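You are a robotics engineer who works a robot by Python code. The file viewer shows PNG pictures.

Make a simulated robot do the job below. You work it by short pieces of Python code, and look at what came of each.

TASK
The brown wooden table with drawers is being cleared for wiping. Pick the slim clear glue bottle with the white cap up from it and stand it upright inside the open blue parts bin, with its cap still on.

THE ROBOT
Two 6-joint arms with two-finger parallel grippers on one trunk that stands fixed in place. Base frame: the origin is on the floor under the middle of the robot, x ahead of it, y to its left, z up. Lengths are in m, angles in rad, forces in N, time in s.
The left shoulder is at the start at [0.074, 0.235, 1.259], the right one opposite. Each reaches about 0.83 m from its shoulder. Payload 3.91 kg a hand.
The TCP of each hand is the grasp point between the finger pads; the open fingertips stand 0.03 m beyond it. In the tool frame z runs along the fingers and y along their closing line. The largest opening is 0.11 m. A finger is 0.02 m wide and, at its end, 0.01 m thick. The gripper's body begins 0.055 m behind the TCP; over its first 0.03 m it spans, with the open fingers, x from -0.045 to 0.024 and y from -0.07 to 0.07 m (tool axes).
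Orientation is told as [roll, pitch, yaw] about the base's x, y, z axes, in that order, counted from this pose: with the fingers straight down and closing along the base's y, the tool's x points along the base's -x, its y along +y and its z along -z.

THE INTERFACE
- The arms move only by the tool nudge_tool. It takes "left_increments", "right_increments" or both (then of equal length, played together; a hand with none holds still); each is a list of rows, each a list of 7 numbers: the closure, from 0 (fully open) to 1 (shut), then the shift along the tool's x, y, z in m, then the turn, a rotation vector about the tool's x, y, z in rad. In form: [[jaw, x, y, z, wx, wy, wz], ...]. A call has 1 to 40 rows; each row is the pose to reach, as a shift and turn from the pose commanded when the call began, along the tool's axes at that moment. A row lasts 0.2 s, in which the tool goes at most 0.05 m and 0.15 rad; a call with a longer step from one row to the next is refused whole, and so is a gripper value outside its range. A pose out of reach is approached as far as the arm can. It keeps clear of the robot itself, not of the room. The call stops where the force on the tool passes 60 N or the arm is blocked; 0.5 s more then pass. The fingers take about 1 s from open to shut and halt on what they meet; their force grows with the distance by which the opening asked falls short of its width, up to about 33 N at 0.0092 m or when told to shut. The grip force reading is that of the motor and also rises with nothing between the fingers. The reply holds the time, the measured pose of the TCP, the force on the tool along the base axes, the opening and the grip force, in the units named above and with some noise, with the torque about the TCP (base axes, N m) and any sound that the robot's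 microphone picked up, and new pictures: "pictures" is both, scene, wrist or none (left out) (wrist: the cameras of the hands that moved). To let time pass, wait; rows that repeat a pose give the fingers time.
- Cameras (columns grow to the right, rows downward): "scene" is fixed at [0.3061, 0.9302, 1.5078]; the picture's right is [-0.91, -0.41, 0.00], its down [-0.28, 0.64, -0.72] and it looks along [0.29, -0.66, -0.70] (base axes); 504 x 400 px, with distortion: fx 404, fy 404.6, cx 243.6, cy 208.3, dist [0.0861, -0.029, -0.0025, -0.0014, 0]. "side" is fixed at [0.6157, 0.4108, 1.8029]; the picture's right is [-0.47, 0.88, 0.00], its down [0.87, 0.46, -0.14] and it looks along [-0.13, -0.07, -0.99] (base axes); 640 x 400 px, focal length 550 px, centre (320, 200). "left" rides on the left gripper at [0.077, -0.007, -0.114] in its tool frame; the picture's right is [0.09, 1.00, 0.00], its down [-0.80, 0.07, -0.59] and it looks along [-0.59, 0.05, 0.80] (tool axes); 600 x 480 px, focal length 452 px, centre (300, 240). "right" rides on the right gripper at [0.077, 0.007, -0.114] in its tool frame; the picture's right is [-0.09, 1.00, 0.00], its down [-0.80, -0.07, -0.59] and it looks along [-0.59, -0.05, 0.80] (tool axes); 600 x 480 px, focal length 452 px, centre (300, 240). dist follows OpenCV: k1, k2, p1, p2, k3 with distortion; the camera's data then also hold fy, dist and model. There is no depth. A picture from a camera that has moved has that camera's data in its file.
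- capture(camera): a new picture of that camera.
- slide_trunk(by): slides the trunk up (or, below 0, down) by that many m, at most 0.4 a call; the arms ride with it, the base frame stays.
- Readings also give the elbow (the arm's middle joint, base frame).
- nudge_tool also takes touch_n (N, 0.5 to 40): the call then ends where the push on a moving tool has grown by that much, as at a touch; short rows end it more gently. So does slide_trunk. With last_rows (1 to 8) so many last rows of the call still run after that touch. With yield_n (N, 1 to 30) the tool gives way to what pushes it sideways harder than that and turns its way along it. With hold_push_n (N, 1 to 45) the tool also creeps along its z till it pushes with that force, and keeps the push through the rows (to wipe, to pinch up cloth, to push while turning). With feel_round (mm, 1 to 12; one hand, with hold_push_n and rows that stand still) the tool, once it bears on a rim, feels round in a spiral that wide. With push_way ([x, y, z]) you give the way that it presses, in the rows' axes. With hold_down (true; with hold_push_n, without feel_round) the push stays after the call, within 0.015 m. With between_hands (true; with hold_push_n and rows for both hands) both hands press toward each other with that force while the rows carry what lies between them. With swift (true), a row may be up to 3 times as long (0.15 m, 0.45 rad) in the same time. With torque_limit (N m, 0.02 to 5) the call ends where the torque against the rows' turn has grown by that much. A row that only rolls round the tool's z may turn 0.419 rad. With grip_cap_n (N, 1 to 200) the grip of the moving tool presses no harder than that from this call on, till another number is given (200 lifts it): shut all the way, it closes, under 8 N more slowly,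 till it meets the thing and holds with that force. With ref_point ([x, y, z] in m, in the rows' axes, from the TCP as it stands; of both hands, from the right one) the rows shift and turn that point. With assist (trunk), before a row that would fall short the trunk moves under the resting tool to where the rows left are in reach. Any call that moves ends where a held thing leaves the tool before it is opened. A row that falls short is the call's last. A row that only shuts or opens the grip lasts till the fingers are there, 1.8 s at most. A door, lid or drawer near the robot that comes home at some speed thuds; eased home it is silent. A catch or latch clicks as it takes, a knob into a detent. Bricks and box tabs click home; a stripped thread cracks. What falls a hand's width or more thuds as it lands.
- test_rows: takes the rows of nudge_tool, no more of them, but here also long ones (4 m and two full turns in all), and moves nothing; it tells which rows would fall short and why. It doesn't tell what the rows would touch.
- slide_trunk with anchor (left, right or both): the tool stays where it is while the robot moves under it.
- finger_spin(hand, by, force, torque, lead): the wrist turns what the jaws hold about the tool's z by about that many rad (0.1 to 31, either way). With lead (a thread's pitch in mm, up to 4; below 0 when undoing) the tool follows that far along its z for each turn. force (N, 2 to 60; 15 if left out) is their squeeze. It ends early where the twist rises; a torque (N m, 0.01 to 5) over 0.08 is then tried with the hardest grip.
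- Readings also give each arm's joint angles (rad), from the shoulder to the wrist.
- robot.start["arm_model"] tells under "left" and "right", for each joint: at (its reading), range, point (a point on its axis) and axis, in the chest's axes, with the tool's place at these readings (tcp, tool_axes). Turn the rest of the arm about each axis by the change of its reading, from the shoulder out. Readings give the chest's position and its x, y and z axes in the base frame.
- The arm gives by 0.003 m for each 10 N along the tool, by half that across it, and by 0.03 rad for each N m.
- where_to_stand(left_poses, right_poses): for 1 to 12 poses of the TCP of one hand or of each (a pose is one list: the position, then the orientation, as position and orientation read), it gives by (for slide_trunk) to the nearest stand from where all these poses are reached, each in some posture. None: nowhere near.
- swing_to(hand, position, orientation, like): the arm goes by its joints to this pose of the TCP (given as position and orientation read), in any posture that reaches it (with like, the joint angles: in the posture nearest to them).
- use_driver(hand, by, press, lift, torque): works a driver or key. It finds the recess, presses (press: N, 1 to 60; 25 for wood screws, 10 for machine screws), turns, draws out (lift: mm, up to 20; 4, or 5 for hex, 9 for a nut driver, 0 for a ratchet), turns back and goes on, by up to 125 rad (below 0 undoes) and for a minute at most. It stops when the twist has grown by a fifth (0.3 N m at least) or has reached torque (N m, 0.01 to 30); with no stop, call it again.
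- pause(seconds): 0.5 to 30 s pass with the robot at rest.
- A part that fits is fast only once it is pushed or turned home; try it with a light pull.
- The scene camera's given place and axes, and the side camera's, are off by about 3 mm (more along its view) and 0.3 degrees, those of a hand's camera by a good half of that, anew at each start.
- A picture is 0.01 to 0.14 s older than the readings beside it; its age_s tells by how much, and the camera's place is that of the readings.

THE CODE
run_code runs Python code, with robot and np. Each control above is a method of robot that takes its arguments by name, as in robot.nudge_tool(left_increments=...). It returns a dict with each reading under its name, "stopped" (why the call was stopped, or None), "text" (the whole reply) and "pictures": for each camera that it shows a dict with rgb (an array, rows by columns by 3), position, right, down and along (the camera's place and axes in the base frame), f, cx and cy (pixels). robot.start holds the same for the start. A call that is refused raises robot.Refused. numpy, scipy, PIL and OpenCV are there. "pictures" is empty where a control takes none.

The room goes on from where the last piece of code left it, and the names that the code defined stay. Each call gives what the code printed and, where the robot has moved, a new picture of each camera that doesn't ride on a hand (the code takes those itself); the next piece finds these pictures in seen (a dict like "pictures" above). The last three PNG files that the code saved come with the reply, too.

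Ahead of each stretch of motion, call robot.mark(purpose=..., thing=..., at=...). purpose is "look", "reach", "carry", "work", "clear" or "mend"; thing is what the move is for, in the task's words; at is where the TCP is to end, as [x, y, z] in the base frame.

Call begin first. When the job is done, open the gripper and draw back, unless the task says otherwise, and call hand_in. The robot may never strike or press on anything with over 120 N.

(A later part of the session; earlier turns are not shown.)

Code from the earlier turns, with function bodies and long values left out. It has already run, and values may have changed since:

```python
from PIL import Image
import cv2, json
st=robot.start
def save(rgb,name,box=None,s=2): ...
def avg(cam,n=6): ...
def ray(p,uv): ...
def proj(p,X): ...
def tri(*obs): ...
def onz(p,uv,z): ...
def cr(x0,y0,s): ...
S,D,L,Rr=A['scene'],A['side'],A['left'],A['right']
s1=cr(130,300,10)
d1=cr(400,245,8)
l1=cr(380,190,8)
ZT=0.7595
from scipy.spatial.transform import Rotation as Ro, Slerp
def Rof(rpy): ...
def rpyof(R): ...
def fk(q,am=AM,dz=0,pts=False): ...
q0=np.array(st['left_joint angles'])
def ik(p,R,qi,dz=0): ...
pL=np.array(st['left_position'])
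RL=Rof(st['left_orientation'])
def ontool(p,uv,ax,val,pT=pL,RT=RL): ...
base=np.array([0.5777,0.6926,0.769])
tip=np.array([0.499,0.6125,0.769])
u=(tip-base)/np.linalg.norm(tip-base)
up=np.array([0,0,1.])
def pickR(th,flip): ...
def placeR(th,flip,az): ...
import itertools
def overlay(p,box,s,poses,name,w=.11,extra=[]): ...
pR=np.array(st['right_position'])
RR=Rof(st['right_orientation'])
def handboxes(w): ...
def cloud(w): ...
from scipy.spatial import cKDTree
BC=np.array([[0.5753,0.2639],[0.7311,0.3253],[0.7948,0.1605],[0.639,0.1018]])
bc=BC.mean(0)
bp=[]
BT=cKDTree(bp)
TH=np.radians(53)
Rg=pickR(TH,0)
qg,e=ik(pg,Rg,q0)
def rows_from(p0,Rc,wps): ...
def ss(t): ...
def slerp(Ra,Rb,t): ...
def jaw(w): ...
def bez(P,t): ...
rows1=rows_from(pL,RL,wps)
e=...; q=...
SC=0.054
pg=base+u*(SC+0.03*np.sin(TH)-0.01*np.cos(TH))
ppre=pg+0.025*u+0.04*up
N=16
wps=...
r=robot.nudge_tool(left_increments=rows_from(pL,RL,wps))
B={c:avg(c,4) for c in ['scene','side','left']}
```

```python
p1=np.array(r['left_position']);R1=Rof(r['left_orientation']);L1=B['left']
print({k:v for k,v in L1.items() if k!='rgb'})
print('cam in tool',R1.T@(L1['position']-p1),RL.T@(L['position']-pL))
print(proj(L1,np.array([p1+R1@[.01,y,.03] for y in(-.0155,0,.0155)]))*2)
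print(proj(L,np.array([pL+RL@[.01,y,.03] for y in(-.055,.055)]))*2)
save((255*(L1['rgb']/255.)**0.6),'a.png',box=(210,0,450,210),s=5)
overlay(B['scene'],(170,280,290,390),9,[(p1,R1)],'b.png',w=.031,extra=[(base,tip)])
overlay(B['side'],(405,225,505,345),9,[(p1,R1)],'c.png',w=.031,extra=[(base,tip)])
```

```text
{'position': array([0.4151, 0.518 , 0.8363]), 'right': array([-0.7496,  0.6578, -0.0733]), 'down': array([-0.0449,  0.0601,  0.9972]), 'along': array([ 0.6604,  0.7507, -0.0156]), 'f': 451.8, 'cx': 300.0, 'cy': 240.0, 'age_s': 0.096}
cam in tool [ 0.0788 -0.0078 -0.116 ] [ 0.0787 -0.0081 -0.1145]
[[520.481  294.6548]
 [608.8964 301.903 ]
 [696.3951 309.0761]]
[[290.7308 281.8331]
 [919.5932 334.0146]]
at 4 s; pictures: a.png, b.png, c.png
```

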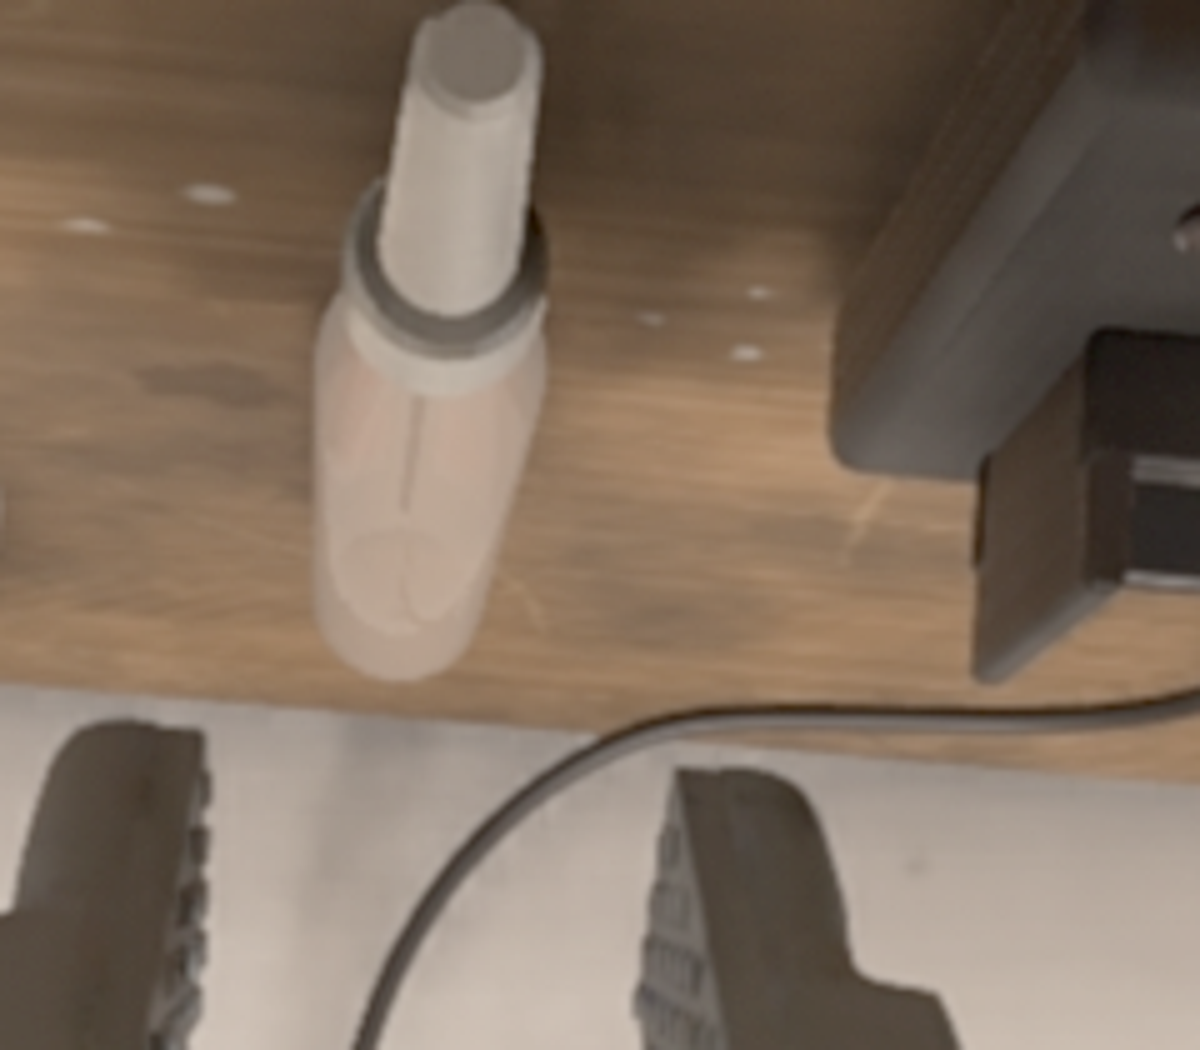

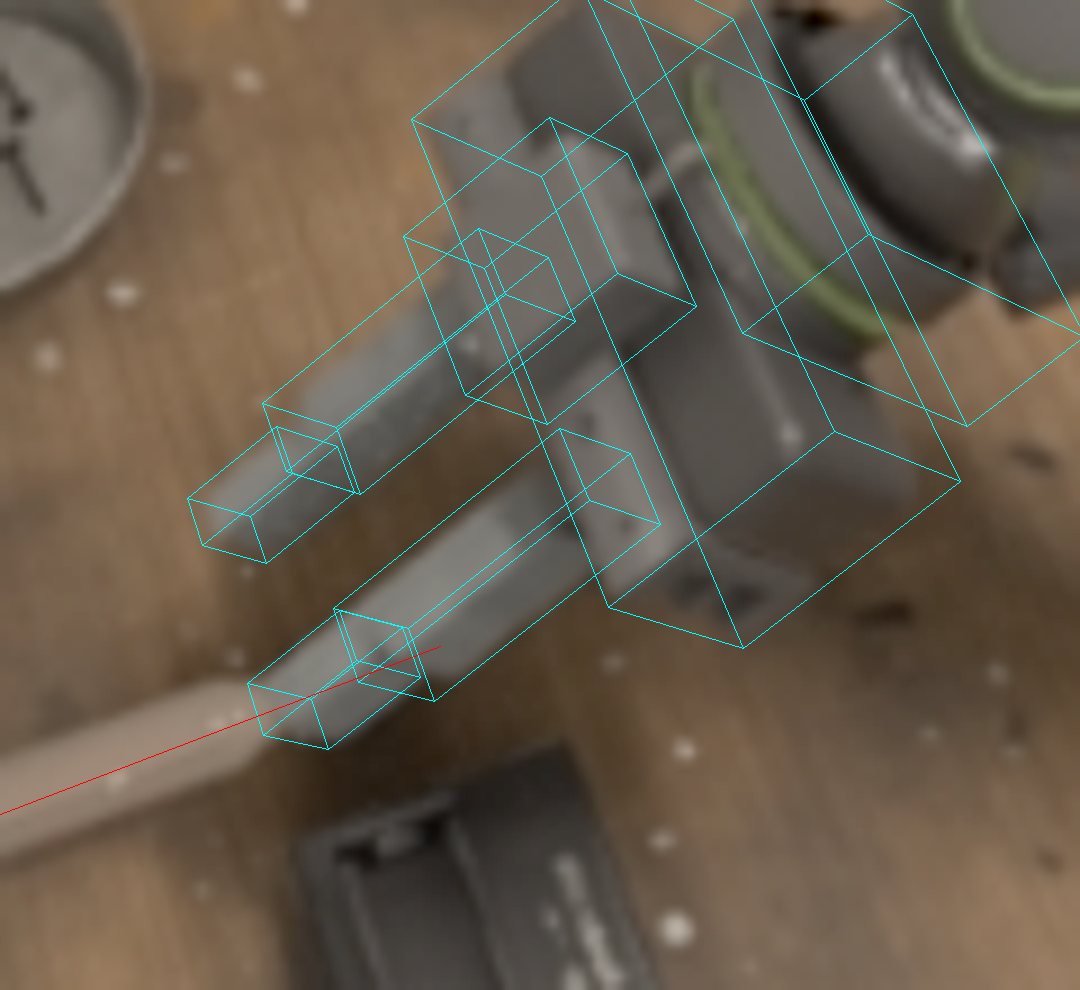

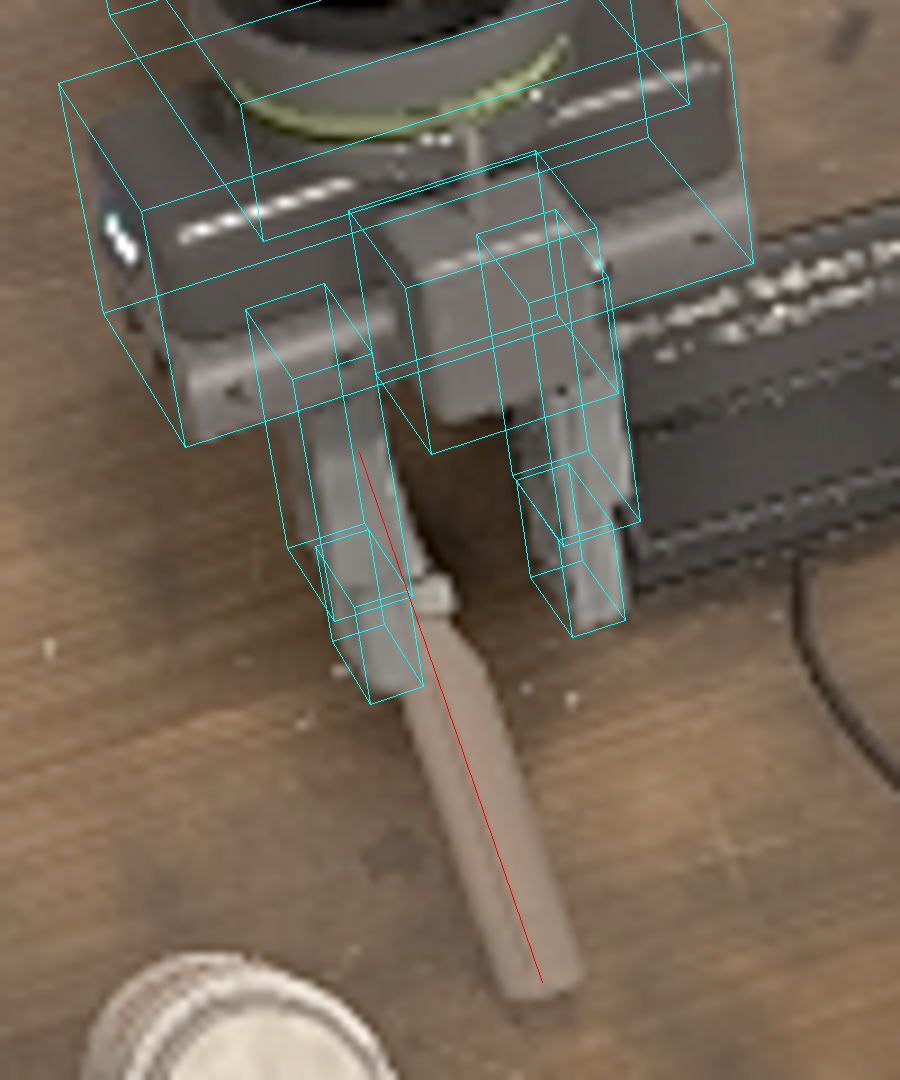

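```python
l2=cr(210,0,5)
def fixcam(p,sh):
    q=dict(p);q['position']=p['position']+sh[0]*p['right']+sh[1]*p['down'];return q
L1c=fixcam(L1,(0.0022,0.0004));Lc=fixcam(L,(0.0026,0.001))
T={}
T['tip']=tri((S,s1(890,517)),(D,d1(367,245)),(Lc,l1(422,293)),(L1c,l2(477,52)))
T['base']=tri((S,s1(310,735)),(D,d1(525,718)),(L1c,l2(397,600)))
T['collar']=tri((S,s1(738,571)),(D,d1(409,371)),(Lc,l1(547,445)),(L1c,l2(446,278)))
T['speck1']=tri((S,s1(662,530)),(D,d1(344,436)),(Lc,l1(445,517)),(L1c,l2(208,194)))
T['speck5']=tri((D,d1(310,483)),(Lc,l1(408,588)),(L1c,l2(85,226)))
T['speck6']=tri((D,d1(549,462)),(S,s1(626,789)),(L1c,l2(747,353)))
T['chg']=tri((S,s1(728,738)),(D,d1(555,383)),(L1c,l2(835,460)))
T['chg2']=tri((D,d1(605,337)),(L1c,l2(977,683)))
n=Rg[:,1]
for k,(X,e) in T.items(): print(k,X,e,'s,lat',round((X-base)@u,4),round((X-base)@n,4))
print('tcp lat',(p1-base)@n, 'fingertip',(p1+R1@[.01,0,.03]-base)@np.c_[u,n,up])
for uv,X in [((315,478),T['base'][0]),((314,546),base+0.068*u)]:
    print('dia',(uv[1]-uv[0])/5/451.8*((X-L1['position'])@L1['along']))
```

```text
tip [0.499  0.6131 0.77  ] [0.0005 0.0011 0.0002 0.0009] s,lat 0.1119 0.0004
base [0.5781 0.6923 0.7699] [0.001  0.0012 0.0008] s,lat -0.0001 -0.0005
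collar [0.5203 0.6345 0.7704] [0.0008 0.0009 0.0005 0.0009] s,lat 0.0816 0.0002
speck1 [0.5401 0.6293 0.7612] [0.0006 0.0012 0.0004 0.0008] s,lat 0.0715 -0.0175
speck5 [0.5534 0.6281 0.7603] [0.0004 0.0005 0.0005] s,lat 0.063 -0.0279
speck6 [0.5229 0.6747 0.7609] [0.0009 0.0008 0.0007] s,lat 0.0512 0.0265
chg [0.5068 0.6644 0.7756] [0.0014 0.0011 0.0006] s,lat 0.0698 0.0308
chg2 [0.495  0.6662 0.7936] [0.0002 0.0002] s,lat 0.0768 0.0405
tcp lat 0.0016461411737804 fingertip [0.0807 0.0016 0.0336]
dia 0.017282697767999327
dia 0.017625140593482785
at 4 s; pictures: none, as the robot has not moved
```

```python
ZT=0.7607
base=np.array([0.578,0.6924,0.7698])
pg=base+u*(SC+0.03*np.sin(TH)-0.01*np.cos(TH))-0.0003*n;pg[2]=ZT+0.0015+0.03*np.cos(TH)+0.01*np.sin(TH)
N=9
wps=[(jaw(0.0268),bez([p1,pg+0.016*up,pg],i/N),R1) for i in range(1,N+1)]
r=robot.nudge_tool(left_increments=rows_from(p1,R1,wps),touch_n=4)
print(r['text']);print(pg)
B={c:avg(c,3) for c in ['scene','side','left']}
save(255*(B['left']['rgb']/255.)**.7,'a.png')
save(B['scene']['rgb'],'b.png',box=(130,280,290,400),s=7)
save(B['side']['rgb'],'c.png',box=(380,215,520,375),s=6)
```

```text
time_s: 7.0
left_position: [0.5261, 0.6415, 0.7876]
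left_orientation: [0.009, -0.922, 0.79]
left_force: [-0.4, 0.3, 0.2]
left_torque: [0.03, 0.01, -0.02]
left_grip_width: 0.0272
left_grip_force: 0.1
left_joint angles: [0.152, 0.66, 0.0, 1.094, -0.094, -0.637, 1.002]
left_elbow: [0.1503, 0.4489, 0.9878]
right_position: [0.6015, 0.0763, 1.0254]
right_orientation: [-0.001, 0.003, 0.0]
right_force: [-0.4, -0.2, -0.7]
right_torque: [0.01, 0.02, -0.03]
right_grip_width: 0.11
right_grip_force: 0.0
right_joint angles: [1.122, -0.365, 0.0, 0.939, -0.045, -2.0, 0.527]
right_elbow: [0.3626, -0.0642, 1.1169]
left joints allow a turn about the tool's z of: [4.014, -1.92]
trunk travel left (down, up): [-0.753, 0.187]
chest position: [0.006, 0.0036, 1.2578]
chest axes: [[1.0, 0.0, -0.004], [0.0, 1.0, -0.0027], [0.004, 0.0027, 1.0]]
[0.5278 0.6409 0.7882]
at 7 s; pictures: scene, side, a.png, b.png, c.png
```

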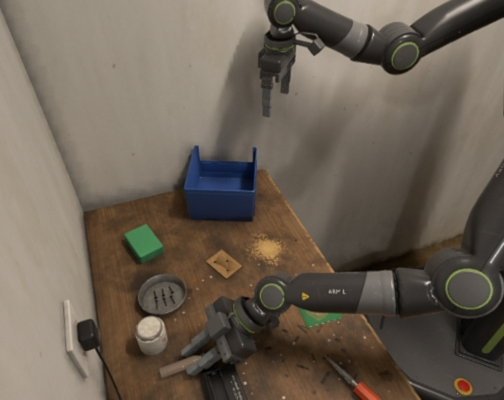

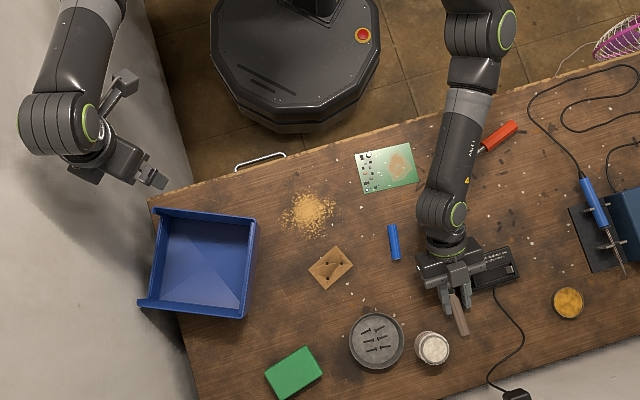

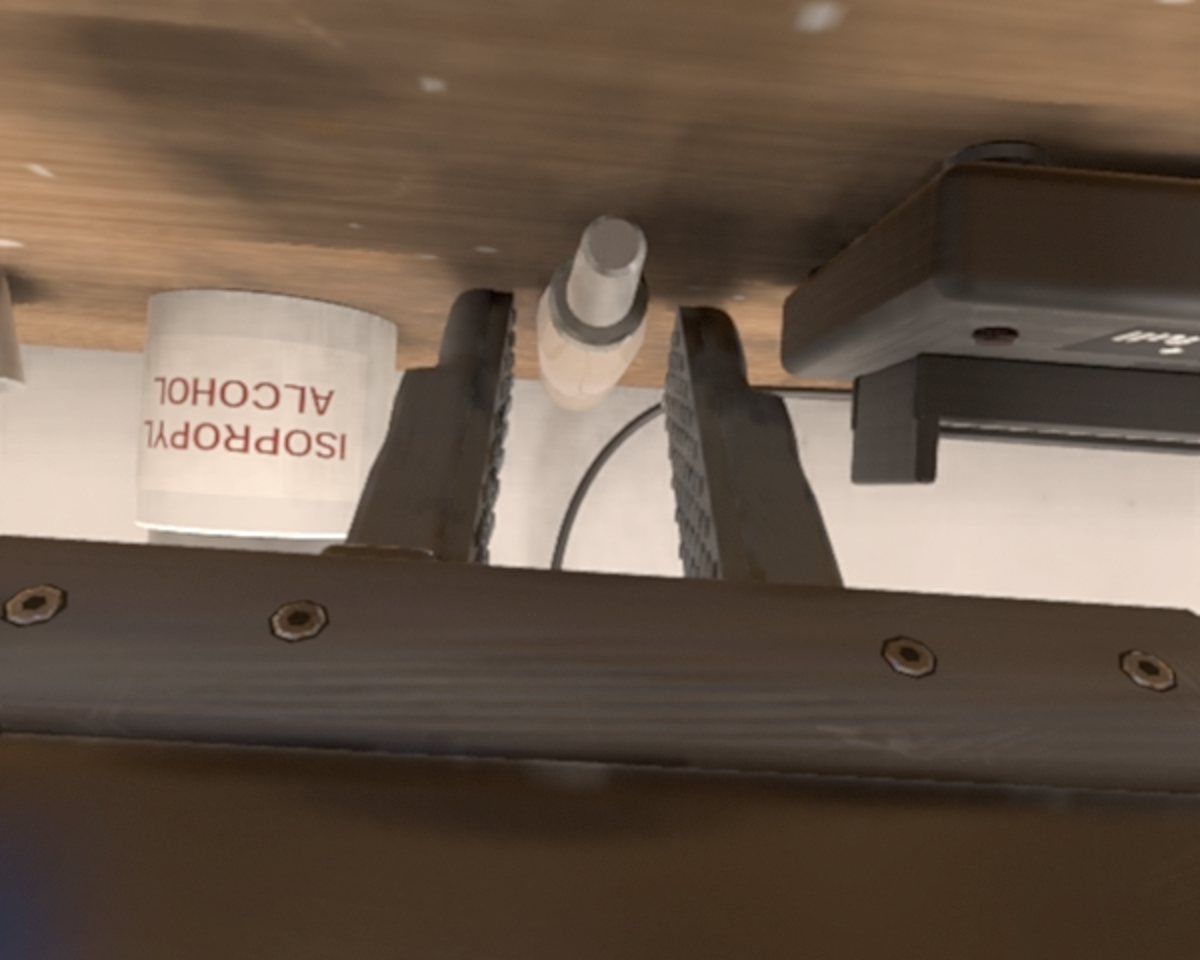

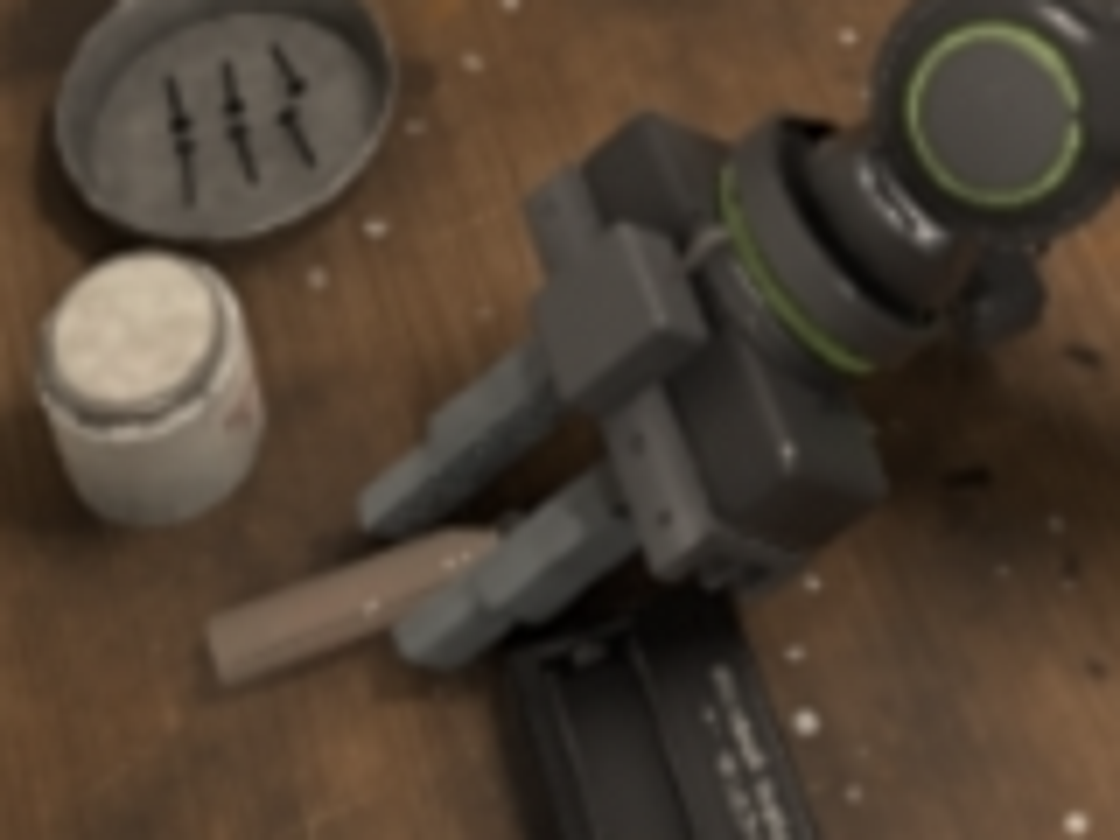

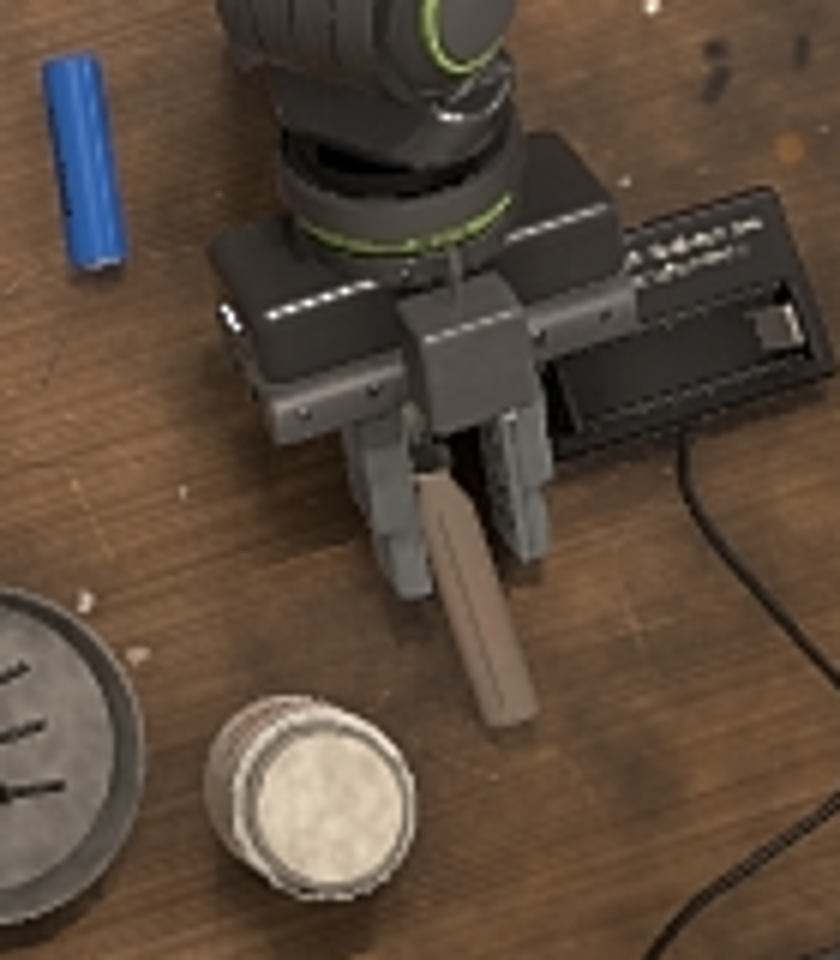

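```python
r_pre=r
r=robot.nudge_tool(left_increments=[[1,0,0,0,0,0,0]],grip_cap_n=12)
print(r['text'])
G={c:avg(c,3) for c in ['scene','side','left']}
save(255*(G['left']['rgb']/255.)**.7,'a.png',box=(200,80,400,260),s=5)
save(G['side']['rgb'],'c.png',box=(380,215,520,375),s=6)
```

```text
time_s: 8.5
left_position: [0.5274, 0.6409, 0.7894]
left_orientation: [0.001, -0.925, 0.795]
left_force: [0.4, 0.2, 1.7]
left_mean force: [0.05, 0.12, 0.55]
left_torque: [0.02, -0.02, -0.03]
left_grip_width: 0.0171
left_grip_force: 9.8
left_joint angles: [0.148, 0.658, 0.0, 1.098, -0.096, -0.634, 1.009]
left_elbow: [0.1519, 0.4488, 0.9873]
right_position: [0.6016, 0.0761, 1.0253]
right_orientation: [-0.001, 0.003, -0.002]
right_force: [-0.4, 0.4, 0.0]
right_mean force: [-0.07, -0.13, 0.18]
right_torque: [0.0, 0.0, -0.02]
right_grip_width: 0.11
right_grip_force: 0.1
right_joint angles: [1.122, -0.365, 0.0, 0.939, -0.044, -1.998, 0.527]
right_elbow: [0.3626, -0.0642, 1.1169]
left joints allow a turn about the tool's z of: [4.014, -1.92]
trunk travel left (down, up): [-0.753, 0.187]
chest position: [0.006, 0.0033, 1.2578]
chest axes: [[1.0, -0.0001, -0.004], [0.0001, 1.0, -0.0025], [0.004, 0.0025, 1.0]]
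at 9 s; pictures: scene, side, a.png, c.png
```

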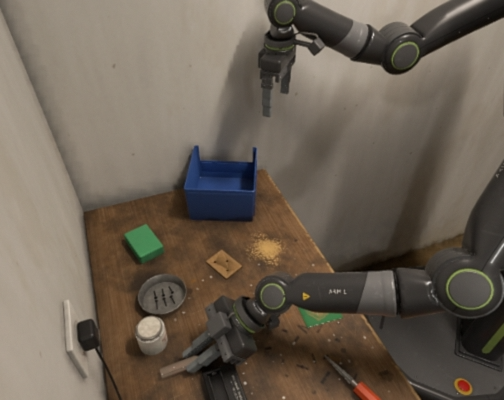

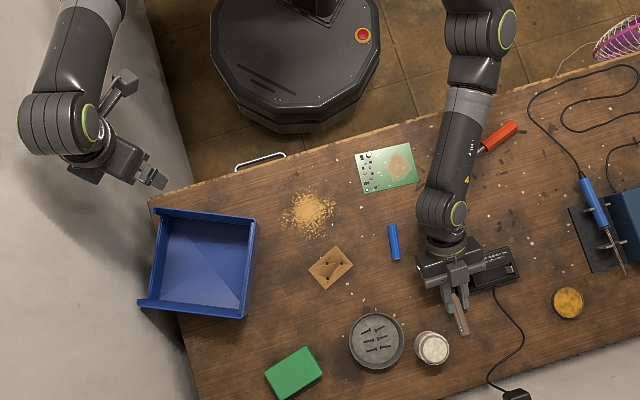

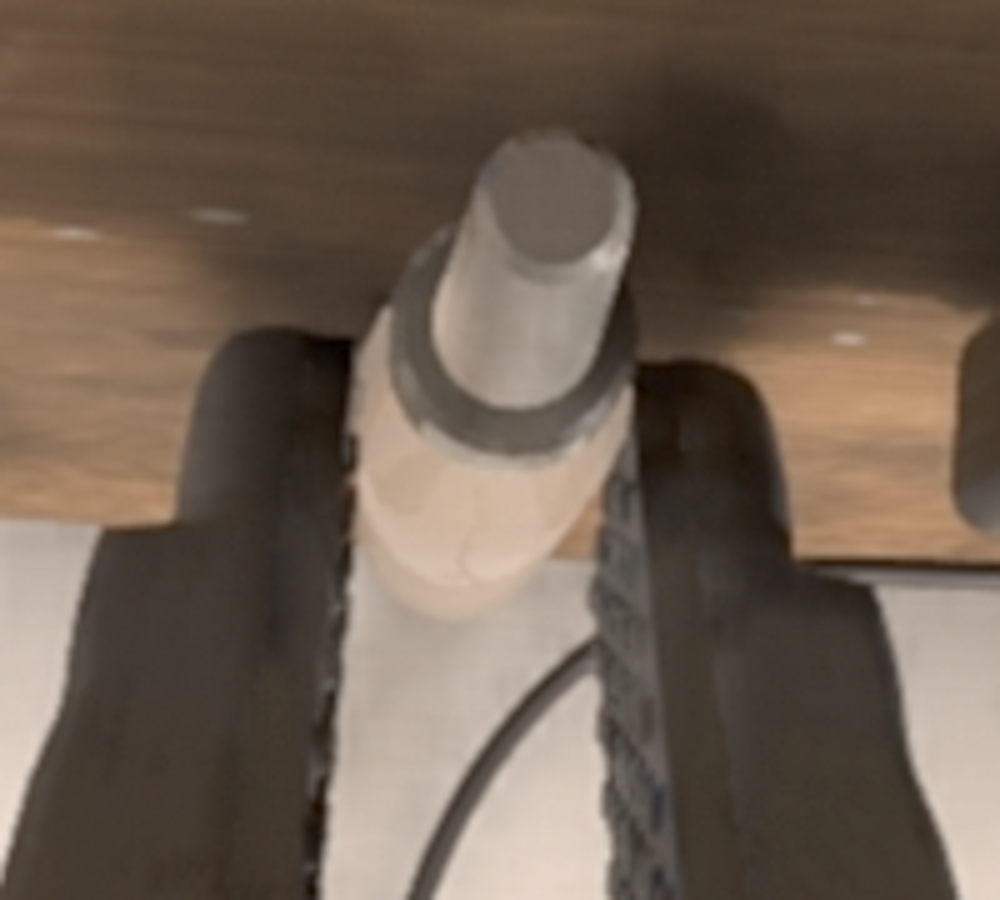

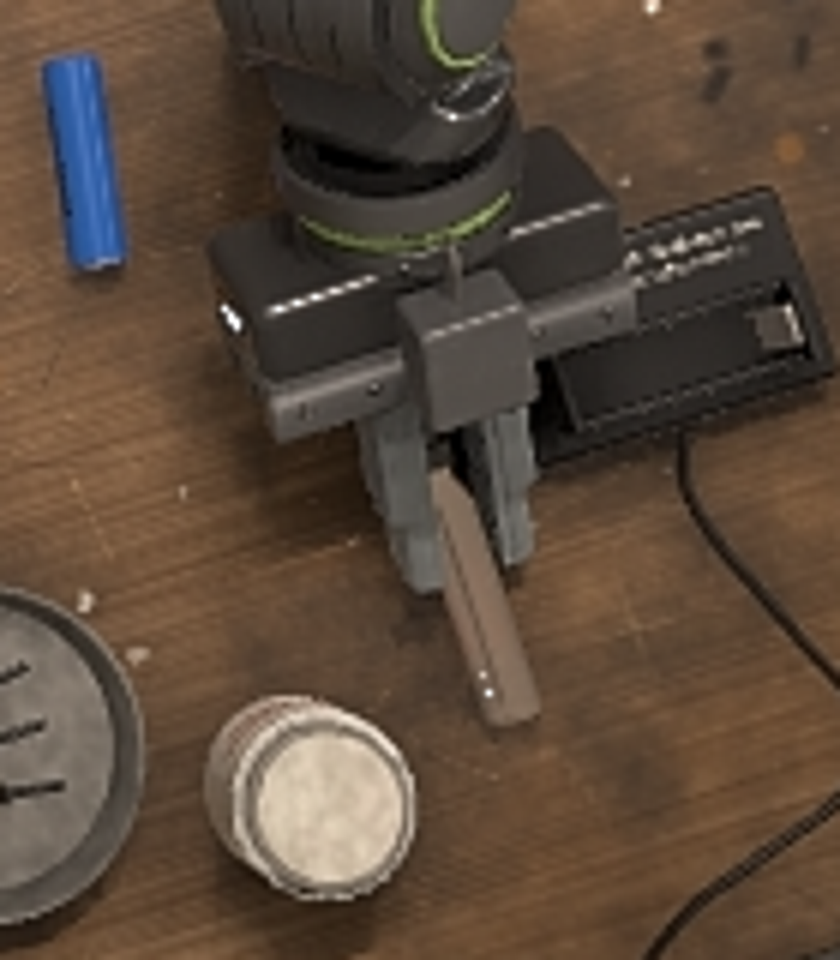

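```python
p2=np.array(r['left_position']);R2=Rof(r['left_orientation'])
b_t=R2.T@(base-p2);b_t[1]=0;u_t=R2.T@u;u_t[1]=0;u_t/=np.linalg.norm(u_t);print(b_t,u_t)
RT_=cKDTree(np.vstack([pR+cloud(.11)@RR.T]))
wn=np.array([-0.713,0.70,0]);w0=np.array([0.6342,0.0451,0])-0.035*wn
for az,off in [(145,.045),(150,.043),(156,.043)]:
    Rp,Q=placeR(TH,0,np.radians(az));w=Q@up
    bt=np.r_[bc,0.764]-off*w;pp=bt-Rp@b_t
    print(az,bt,pp,BT.query(pp+cloud(.05)@Rp.T)[0].min(),BT.query(bt+.05*up)[0],Rp@u_t)
Rp,Q=placeR(TH,0,np.radians(150));w=Q@up
bt=np.r_[bc,0.764]-0.043*w;pp=bt-Rp@b_t
pover=pp+0.125*up
N=26
def carry(N):
    ctrl=[p2,p2+0.15*up,p2+np.array([0.02,-0.02,0.22]),np.array([0.66,0.36,1.0]),pover+np.array([0,0.02,0.02]),pover]
    tt=np.linspace(0,1,400);C=np.array([bez(ctrl,t) for t in tt]);sl=np.r_[0,np.cumsum(np.linalg.norm(np.diff(C,axis=0),axis=1))];sl/=sl[-1]
    out=[]
    for i in range(1,N+1):
        out.append((1,bez(ctrl,np.interp(ss(i/N),sl,tt)),None))
    v=np.clip(np.minimum((np.arange(1,N+1)-4)/4,(N-1-np.arange(1,N+1))/4),0,1);a=np.cumsum(v)/v.sum()
    return [(j,p,slerp(R2,Rp,a[i])) for i,(j,p,_) in enumerate(out)]
wps=carry(N);q=np.array(r['left_joint angles']);pv,Rv=p2,R2;cl=cloud(.018)
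for j,p,R in wps:
    q,e=ik(p,R,q);W=p+cl@R.T;bb=p+R@b_t
    print(p,q,round(e,4),'step %.3f %.3f'%(np.linalg.norm(p-pv),Ro.from_matrix(Rv.T@R).magnitude()),'low %.3f base %.3f bin %.3f/%.3f right %.3f wrist %.3f wall %.3f'%(W[:,2].min(),bb[2],BT.query(W)[0].min(),BT.query(bb)[0],RT_.query(W)[0].min(),RT_.query(p-0.19*R[:,2])[0],((W-w0)@wn).min()));pv,Rv=p,R
rows2=rows_from(p2,R2,wps)
print(robot.test_rows(left_increments=rows2)['text'])
```

```text
[-0.0278  0.      0.0695] [ 0.6018  0.     -0.7986]
145 [0.7219 0.1871 0.764 ] [0.7059 0.1983 0.8362] 0.017484734989217474 0.04707661866473573 [ 0. -0.  1.]
150 [0.7223 0.1914 0.764 ] [0.7053 0.2012 0.8362] 0.01694900046847295 0.050962478592932875 [ 0. -0.  1.]
156 [0.7243 0.1954 0.764 ] [0.7064 0.2034 0.8362] 0.017971673875144104 0.04982206306255311 [ 0. -0.  1.]
[0.5274 0.6409 0.792 ] [ 0.1642  0.6587  0.      1.0751 -0.0859 -0.6285  0.9942] 0.0 step 0.003 0.000 low 0.766 base 0.772 bin 0.275/0.398 right 0.423 wrist 0.434 wall 0.472
[0.5274 0.6409 0.7995] [ 0.1569  0.6693  0.      1.1058 -0.0696 -0.6523  0.9873] 0.0 step 0.007 0.000 low 0.773 base 0.780 bin 0.275/0.398 right 0.420 wrist 0.433 wall 0.472
[0.5276 0.6407 0.8115] [ 0.1468  0.6865  0.      1.1525 -0.0451 -0.6895  0.9781] 0.0 step 0.012 0.000 low 0.785 base 0.792 bin 0.275/0.397 right 0.416 wrist 0.430 wall 0.472
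[0.5281 0.64   0.8275] [ 0.136   0.7095  0.      1.211  -0.0152 -0.7381  0.9691] 0.0 step 0.016 0.000 low 0.801 base 0.808 bin 0.274/0.397 right 0.411 wrist 0.426 wall 0.471
[0.5292 0.6383 0.8472] [ 0.1325  0.7401  0.      1.2763  0.0376 -0.8126  0.9759] 0.0 step 0.020 0.033 low 0.820 base 0.826 bin 0.273/0.396 right 0.402 wrist 0.421 wall 0.468
[0.5315 0.6344 0.8698] [ 0.1404  0.7755  0.      1.3427  0.1064 -0.9108  1.0043] 0.0 step 0.023 0.066 low 0.842 base 0.847 bin 0.271/0.393 right 0.391 wrist 0.414 wall 0.462
[0.5358 0.6266 0.8941] [ 0.1647  0.8097  0.      1.4038  0.1844 -1.0295  1.0581] 0.0 step 0.026 0.099 low 0.864 base 0.867 bin 0.257/0.386 right 0.376 wrist 0.405 wall 0.451
[0.5428 0.613  0.9179] [ 0.2096  0.8336  0.      1.4521  0.264  -1.1627  1.139 ] 0.0 step 0.028 0.132 low 0.886 base 0.886 bin 0.243/0.373 right 0.351 wrist 0.394 wall 0.435
[0.5525 0.5931 0.9386] [ 0.2681  0.8355  0.      1.4869  0.3211 -1.2911  1.2275] 0.0 step 0.030 0.132 low 0.905 base 0.902 bin 0.231/0.353 right 0.319 wrist 0.377 wall 0.415
[0.5642 0.5682 0.9549] [ 0.3345  0.815   0.      1.5071  0.3571 -1.4081  1.3222] 0.0 step 0.032 0.132 low 0.920 base 0.913 bin 0.222/0.327 right 0.287 wrist 0.357 wall 0.384
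[0.577  0.54   0.9669] [ 0.402   0.778   0.      1.5141  0.3784 -1.5085  1.4228] 0.0 step 0.033 0.132 low 0.931 base 0.920 bin 0.217/0.297 right 0.257 wrist 0.337 wall 0.350
[0.5903 0.5098 0.9754] [ 0.4659  0.731   0.      1.5104  0.3916 -1.5894  1.5298] 0.0 step 0.034 0.132 low 0.939 base 0.924 bin 0.213/0.264 right 0.229 wrist 0.317 wall 0.316
[0.6038 0.4786 0.9812] [ 0.5236  0.679   0.      1.4984  0.4016 -1.6497  1.6429] 0.0 step 0.034 0.132 low 0.944 base 0.926 bin 0.198/0.229 right 0.203 wrist 0.297 wall 0.283
[0.6171 0.447  0.9849] [ 0.5739  0.6256  0.      1.4805  0.4119 -1.6895  1.7612] 0.0 step 0.034 0.132 low 0.948 base 0.925 bin 0.170/0.193 right 0.177 wrist 0.278 wall 0.252
[0.63   0.4155 0.9869] [ 0.6164  0.573   0.      1.4588  0.424  -1.7097  1.8834] 0.0 step 0.034 0.132 low 0.951 base 0.924 bin 0.139/0.157 right 0.156 wrist 0.259 wall 0.223
[0.6424 0.3846 0.9876] [ 0.651   0.5226  0.      1.4351  0.4385 -1.7115  2.0078] 0.0 step 0.033 0.132 low 0.952 base 0.921 bin 0.112/0.121 right 0.138 wrist 0.241 wall 0.198
[0.6541 0.3548 0.9871] [ 0.678   0.4753  0.      1.4111  0.4549 -1.697   2.1323] 0.0 step 0.032 0.132 low 0.951 base 0.918 bin 0.093/0.087 right 0.127 wrist 0.224 wall 0.175
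[0.665  0.3265 0.9857] [ 0.6973  0.4315  0.      1.3883  0.4725 -1.668   2.2554] 0.0 step 0.030 0.132 low 0.950 base 0.915 bin 0.083/0.058 right 0.122 wrist 0.207 wall 0.156
[0.6748 0.3    0.9836] [ 0.7093  0.3914  0.      1.3682  0.4907 -1.6267  2.3758] 0.0 step 0.028 0.132 low 0.948 base 0.911 bin 0.078/0.041 right 0.106 wrist 0.191 wall 0.140
[0.6835 0.2757 0.9809] [ 0.714   0.3553  0.      1.3518  0.5088 -1.5752  2.4926] 0.0 step 0.026 0.132 low 0.946 base 0.908 bin 0.082/0.043 right 0.085 wrist 0.176 wall 0.126
[0.6909 0.2541 0.9777] [ 0.7115  0.3233  0.      1.3401  0.5265 -1.5156  2.6055] 0.0 step 0.023 0.132 low 0.945 base 0.904 bin 0.087/0.058 right 0.070 wrist 0.162 wall 0.115
[0.6969 0.2356 0.9741] [ 0.7086  0.2919  0.      1.3291  0.5293 -1.4636  2.6883] 0.0 step 0.020 0.099 low 0.943 base 0.901 bin 0.084/0.057 right 0.059 wrist 0.148 wall 0.095
[0.7013 0.2206 0.9703] [ 0.7066  0.2636  0.      1.318   0.5226 -1.4232  2.7425] 0.0 step 0.016 0.066 low 0.940 base 0.898 bin 0.081/0.057 right 0.050 wrist 0.135 wall 0.080
[0.7041 0.2097 0.9664] [ 0.7059  0.2405  0.      1.3072  0.5102 -1.3971  2.7691] 0.0 step 0.012 0.033 low 0.936 base 0.894 bin 0.078/0.057 right 0.043 wrist 0.125 wall 0.070
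[0.7052 0.2032 0.9629] [ 0.7073  0.2246  0.      1.2977  0.4949 -1.3878  2.7688] 0.0 step 0.007 0.000 low 0.933 base 0.891 bin 0.076/0.056 right 0.038 wrist 0.118 wall 0.065
[0.7053 0.2012 0.9612] [ 0.7065  0.2194  0.      1.2948  0.49   -1.384   2.7683] 0.0 step 0.003 0.000 low 0.931 base 0.889 bin 0.075/0.054 right 0.036 wrist 0.115 wall 0.063
every row is in reach
at 9 s; pictures: scene, side
```

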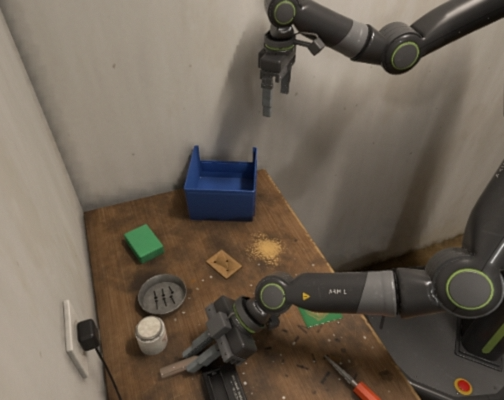

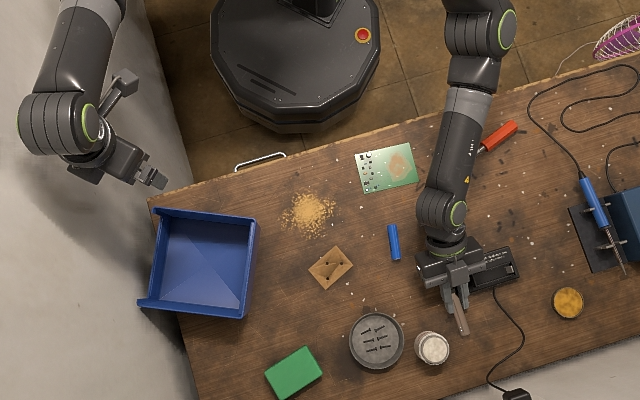

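```python
Rp,Q=placeR(TH,0,np.radians(145));w=Q@up
bt=np.r_[bc,0.764]-0.045*w;pp=bt-Rp@b_t
pend=pp+0.035*up;pin=pp+0.08*up
ctrl=[p2,p2+0.15*up,p2+np.array([0.02,-0.02,0.22]),np.array([0.66,0.36,1.0]),pin+0.08*up,pin]
C=np.array([bez(ctrl,t) for t in np.linspace(0,1,400)]+[pin+(pend-pin)*t for t in np.linspace(0.02,1,50)])
sl=np.r_[0,np.cumsum(np.linalg.norm(np.diff(C,axis=0),axis=1))];sl/=sl[-1]
N=31;k=np.arange(1,N+1)
v=np.clip(np.minimum(k/5,(N+1-k)/12),0,1);sp=np.cumsum(v)/v.sum()
v=np.clip(np.minimum((k-3)/4,(25-k)/4),0,1);a=np.cumsum(v)/v.sum()
wps=[(1,np.array([np.interp(sp[i],sl,C[:,m]) for m in range(3)]),slerp(R2,Rp,a[i])) for i in range(N)]
mins=np.array([[BT.query(p+cl@R.T)[0].min(),BT.query(p+R@b_t)[0],RT_.query(p+cl@R.T)[0].min(),((p+cl@R.T-w0)@wn).min()] for j,p,R in wps]).min(0)
print(mins)
rows2=rows_from(p2,R2,wps)
t=robot.test_rows(left_increments=rows2)['text'];print(t)
if mins.min()>0.028 and t.startswith('every row'):
    robot.mark(purpose='carry',thing='slim clear glue bottle with the white cap',at=pp.tolist())
    r=robot.nudge_tool(left_increments=rows2)
    print(r['text']);print(pend,rpyof(Rp))
    H={c:avg(c,4) for c in ['scene','side','left','right']}
    save(255*(H['left']['rgb']/255.)**.7,'a.png',box=(200,80,400,260),s=5)
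    save(255*(H['right']['rgb']/255.)**.7,'b.png')
    save(H['side']['rgb'],'c.png',box=(90,140,290,340),s=5)
```

```text
[0.0305 0.0383 0.0388 0.0621]
every row is in reach
time_s: 15.1
left_position: [0.7045, 0.1973, 0.8708]
left_orientation: [0.0, 0.649, 2.528]
left_force: [-0.5, 0.0, -0.7]
left_torque: [-0.01, -0.01, 0.01]
left_grip_width: 0.0171
left_grip_force: 9.9
left_joint angles: [0.646, 0.188, 0.0, 1.101, 0.546, -1.175, 2.557]
left_elbow: [0.3178, 0.2791, 0.9974]
right_position: [0.6016, 0.0763, 1.0254]
right_orientation: [-0.001, 0.003, -0.002]
right_force: [-0.1, -0.3, -0.5]
right_torque: [0.0, 0.01, -0.01]
right_grip_width: 0.11
right_grip_force: 0.1
right_joint angles: [1.122, -0.368, 0.0, 0.941, -0.049, -2.0, 0.529]
right_elbow: [0.3621, -0.0646, 1.1151]
left joints allow a turn about the tool's z of: [5.411, -0.349]
trunk travel left (down, up): [-0.753, 0.187]
chest position: [0.0064, 0.0015, 1.2573]
chest axes: [[1.0, 0.0, -0.0051], [0.0, 1.0, -0.0015], [0.0051, 0.0015, 1.0]]
[0.7059 0.1983 0.8712] [0.     0.6458 2.5307]
at 15 s; pictures: scene, side, a.png, b.png, c.png
```

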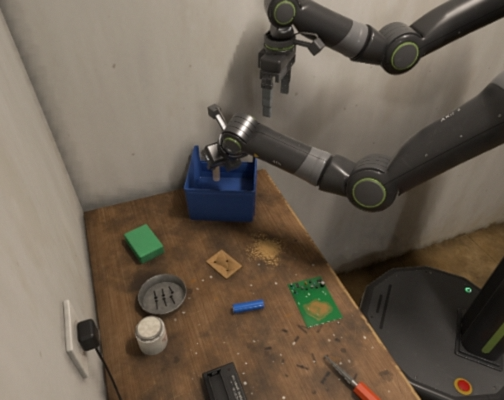

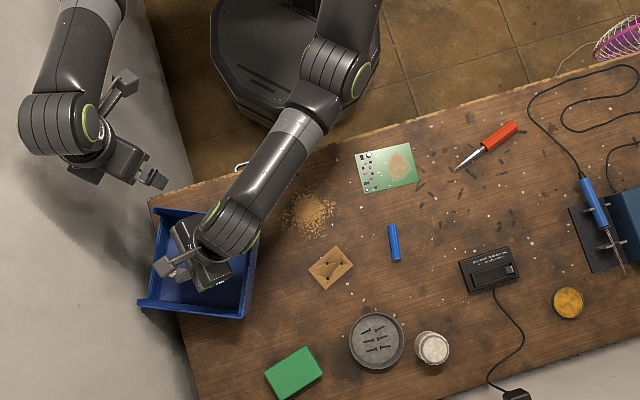

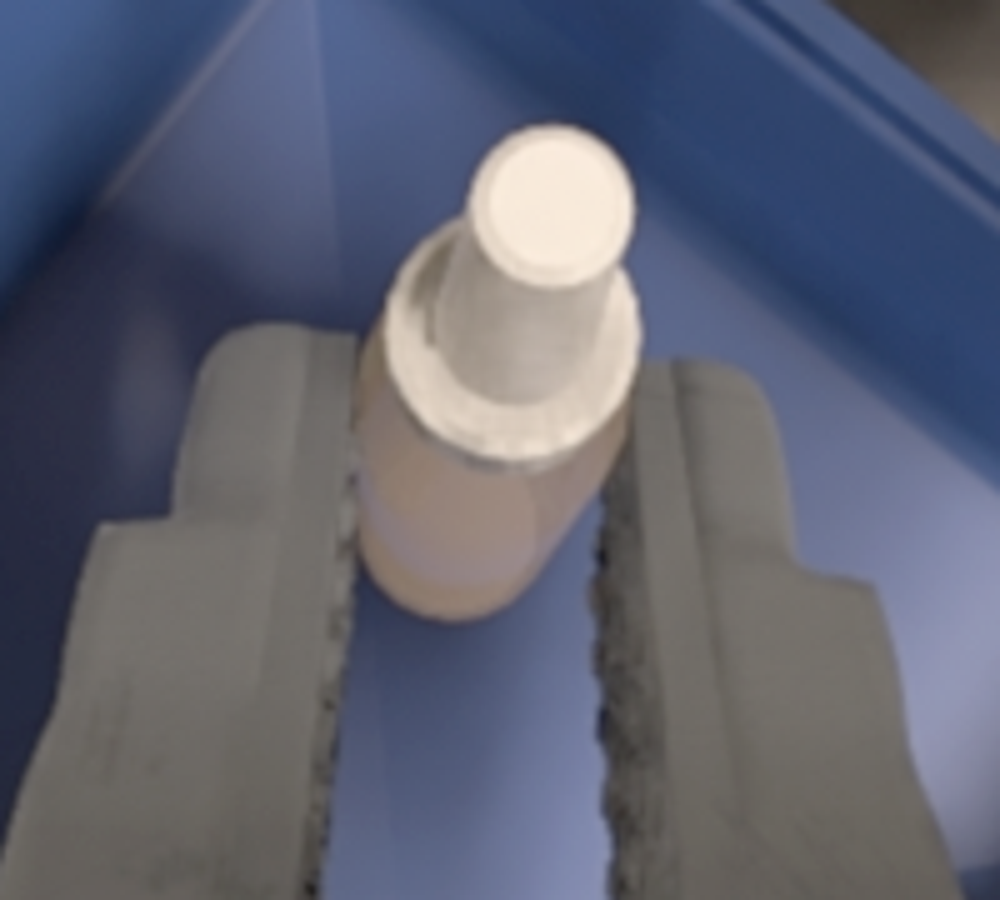

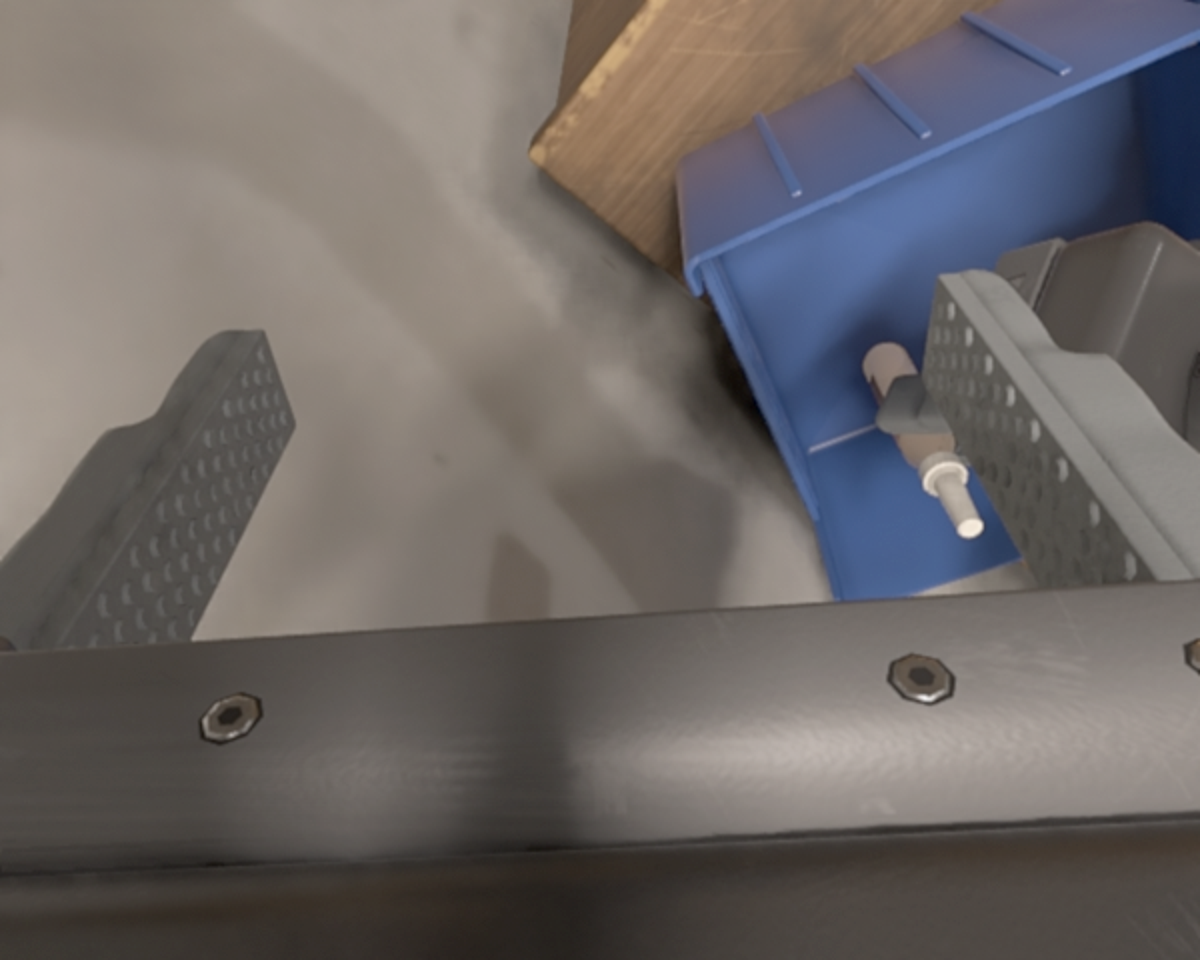

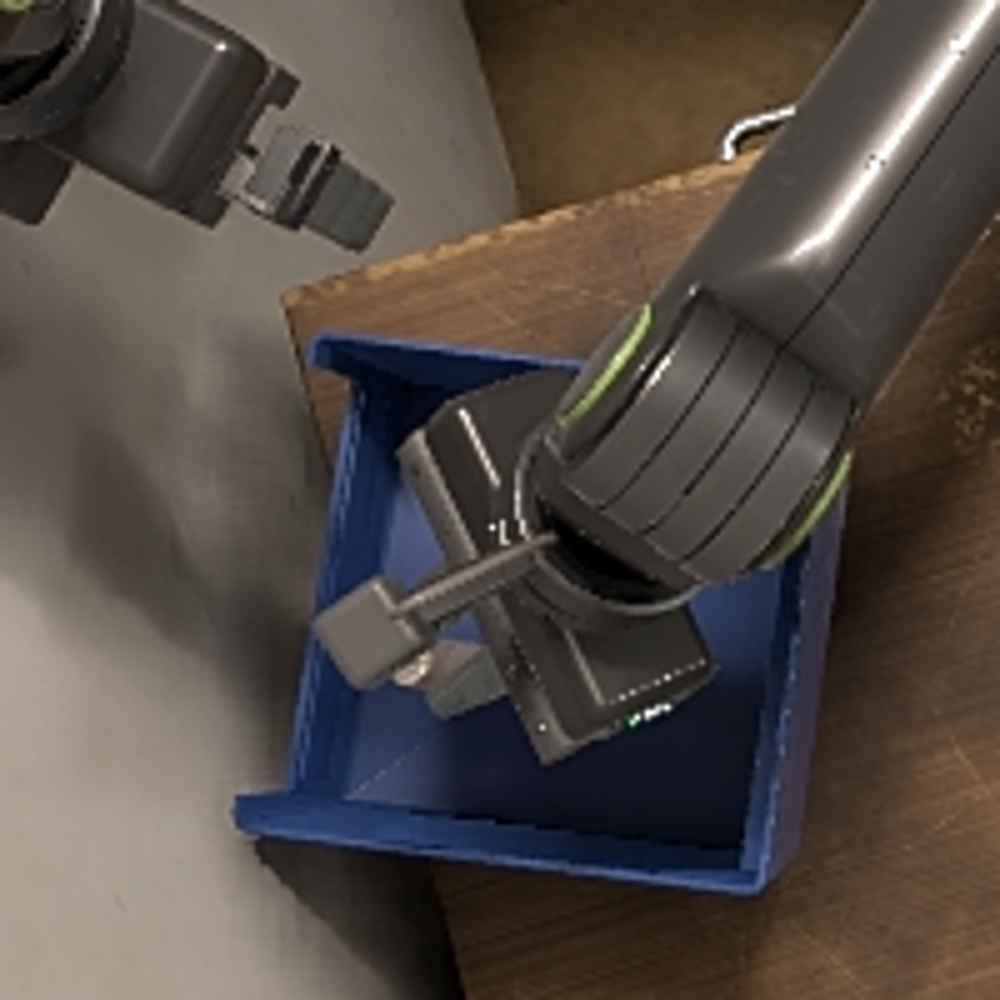

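```python
p3=np.array(r['left_position']);R3=Rof(r['left_orientation'])
bb=p3+R3@b_t
print('base',bb,'axis',R3@u_t)
pr=proj(H['right'],np.array([bb,bb+0.112*up]))*2;print(pr,'seen (888,365),(970,527)')
d_=(pr[1]-pr[0])-np.array([82,162]);print(d_)
if np.linalg.norm(d_)<15:
    dz=np.cumsum([.003,.005,.005,.005,.004,.003,.002,.002]+[.001]*11)
    wps=[(1,p3-d*up+np.array([0.001,0.0005,0])*min(1,d/0.02),R3) for d in dz]
    r=robot.nudge_tool(left_increments=rows_from(p3,R3,wps),touch_n=2.5)
    print(r['text'])
    p4=np.array(r['left_position']);R4=Rof(r['left_orientation']);print('base',p4+R4@b_t,R4@u_t)
    H={c:avg(c,4) for c in ['scene','side','left','right']}
    save(255*(H['left']['rgb']/255.)**.7,'a.png',box=(200,80,400,260),s=5)
    save(255*(H['right']['rgb']/255.)**.7,'b.png')
    save(255*(H['scene']['rgb']/255.)**.7,'c.png',box=(170,105,290,235),s=8)
```

```text
base [0.7207 0.1859 0.7987] axis [-0.0026  0.0018  1.    ]
[[877.0367 360.4826]
 [960.6868 527.7353]] seen (888,365),(970,527)
[1.6501 5.2527]
time_s: 18.2
left_position: [0.7062, 0.1987, 0.8384]
left_orientation: [0.002, 0.649, 2.528]
left_force: [-0.7, -1.0, 1.8]
left_torque: [-0.04, 0.05, 0.03]
left_grip_width: 0.0171
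left_grip_force: 9.7
left_joint angles: [0.646, 0.178, 0.0, 0.99, 0.564, -1.079, 2.498]
left_elbow: [0.3126, 0.276, 0.9969]
right_position: [0.6015, 0.0762, 1.0254]
right_orientation: [-0.001, 0.003, -0.002]
right_force: [0.3, -0.2, 0.0]
right_torque: [-0.01, 0.01, 0.03]
right_grip_width: 0.11
right_grip_force: 0.2
right_joint angles: [1.122, -0.368, 0.0, 0.939, -0.047, -2.0, 0.529]
right_elbow: [0.3621, -0.0646, 1.1151]
left joints allow a turn about the tool's z of: [5.411, -0.524]
trunk travel left (down, up): [-0.753, 0.187]
chest position: [0.0061, 0.0013, 1.2573]
chest axes: [[1.0, 0.0, -0.0048], [0.0, 1.0, -0.0014], [0.0048, 0.0014, 1.0]]
stopped in row 13 (left hand): the force on the tool changed by as much as was asked; the commanded pose now lies on the row's line, as far along as the tool got
base [0.7223 0.1872 0.7663] [-0.0017  0.0031  1.    ]
at 18 s; pictures: scene, side, a.png, b.png, c.png
```

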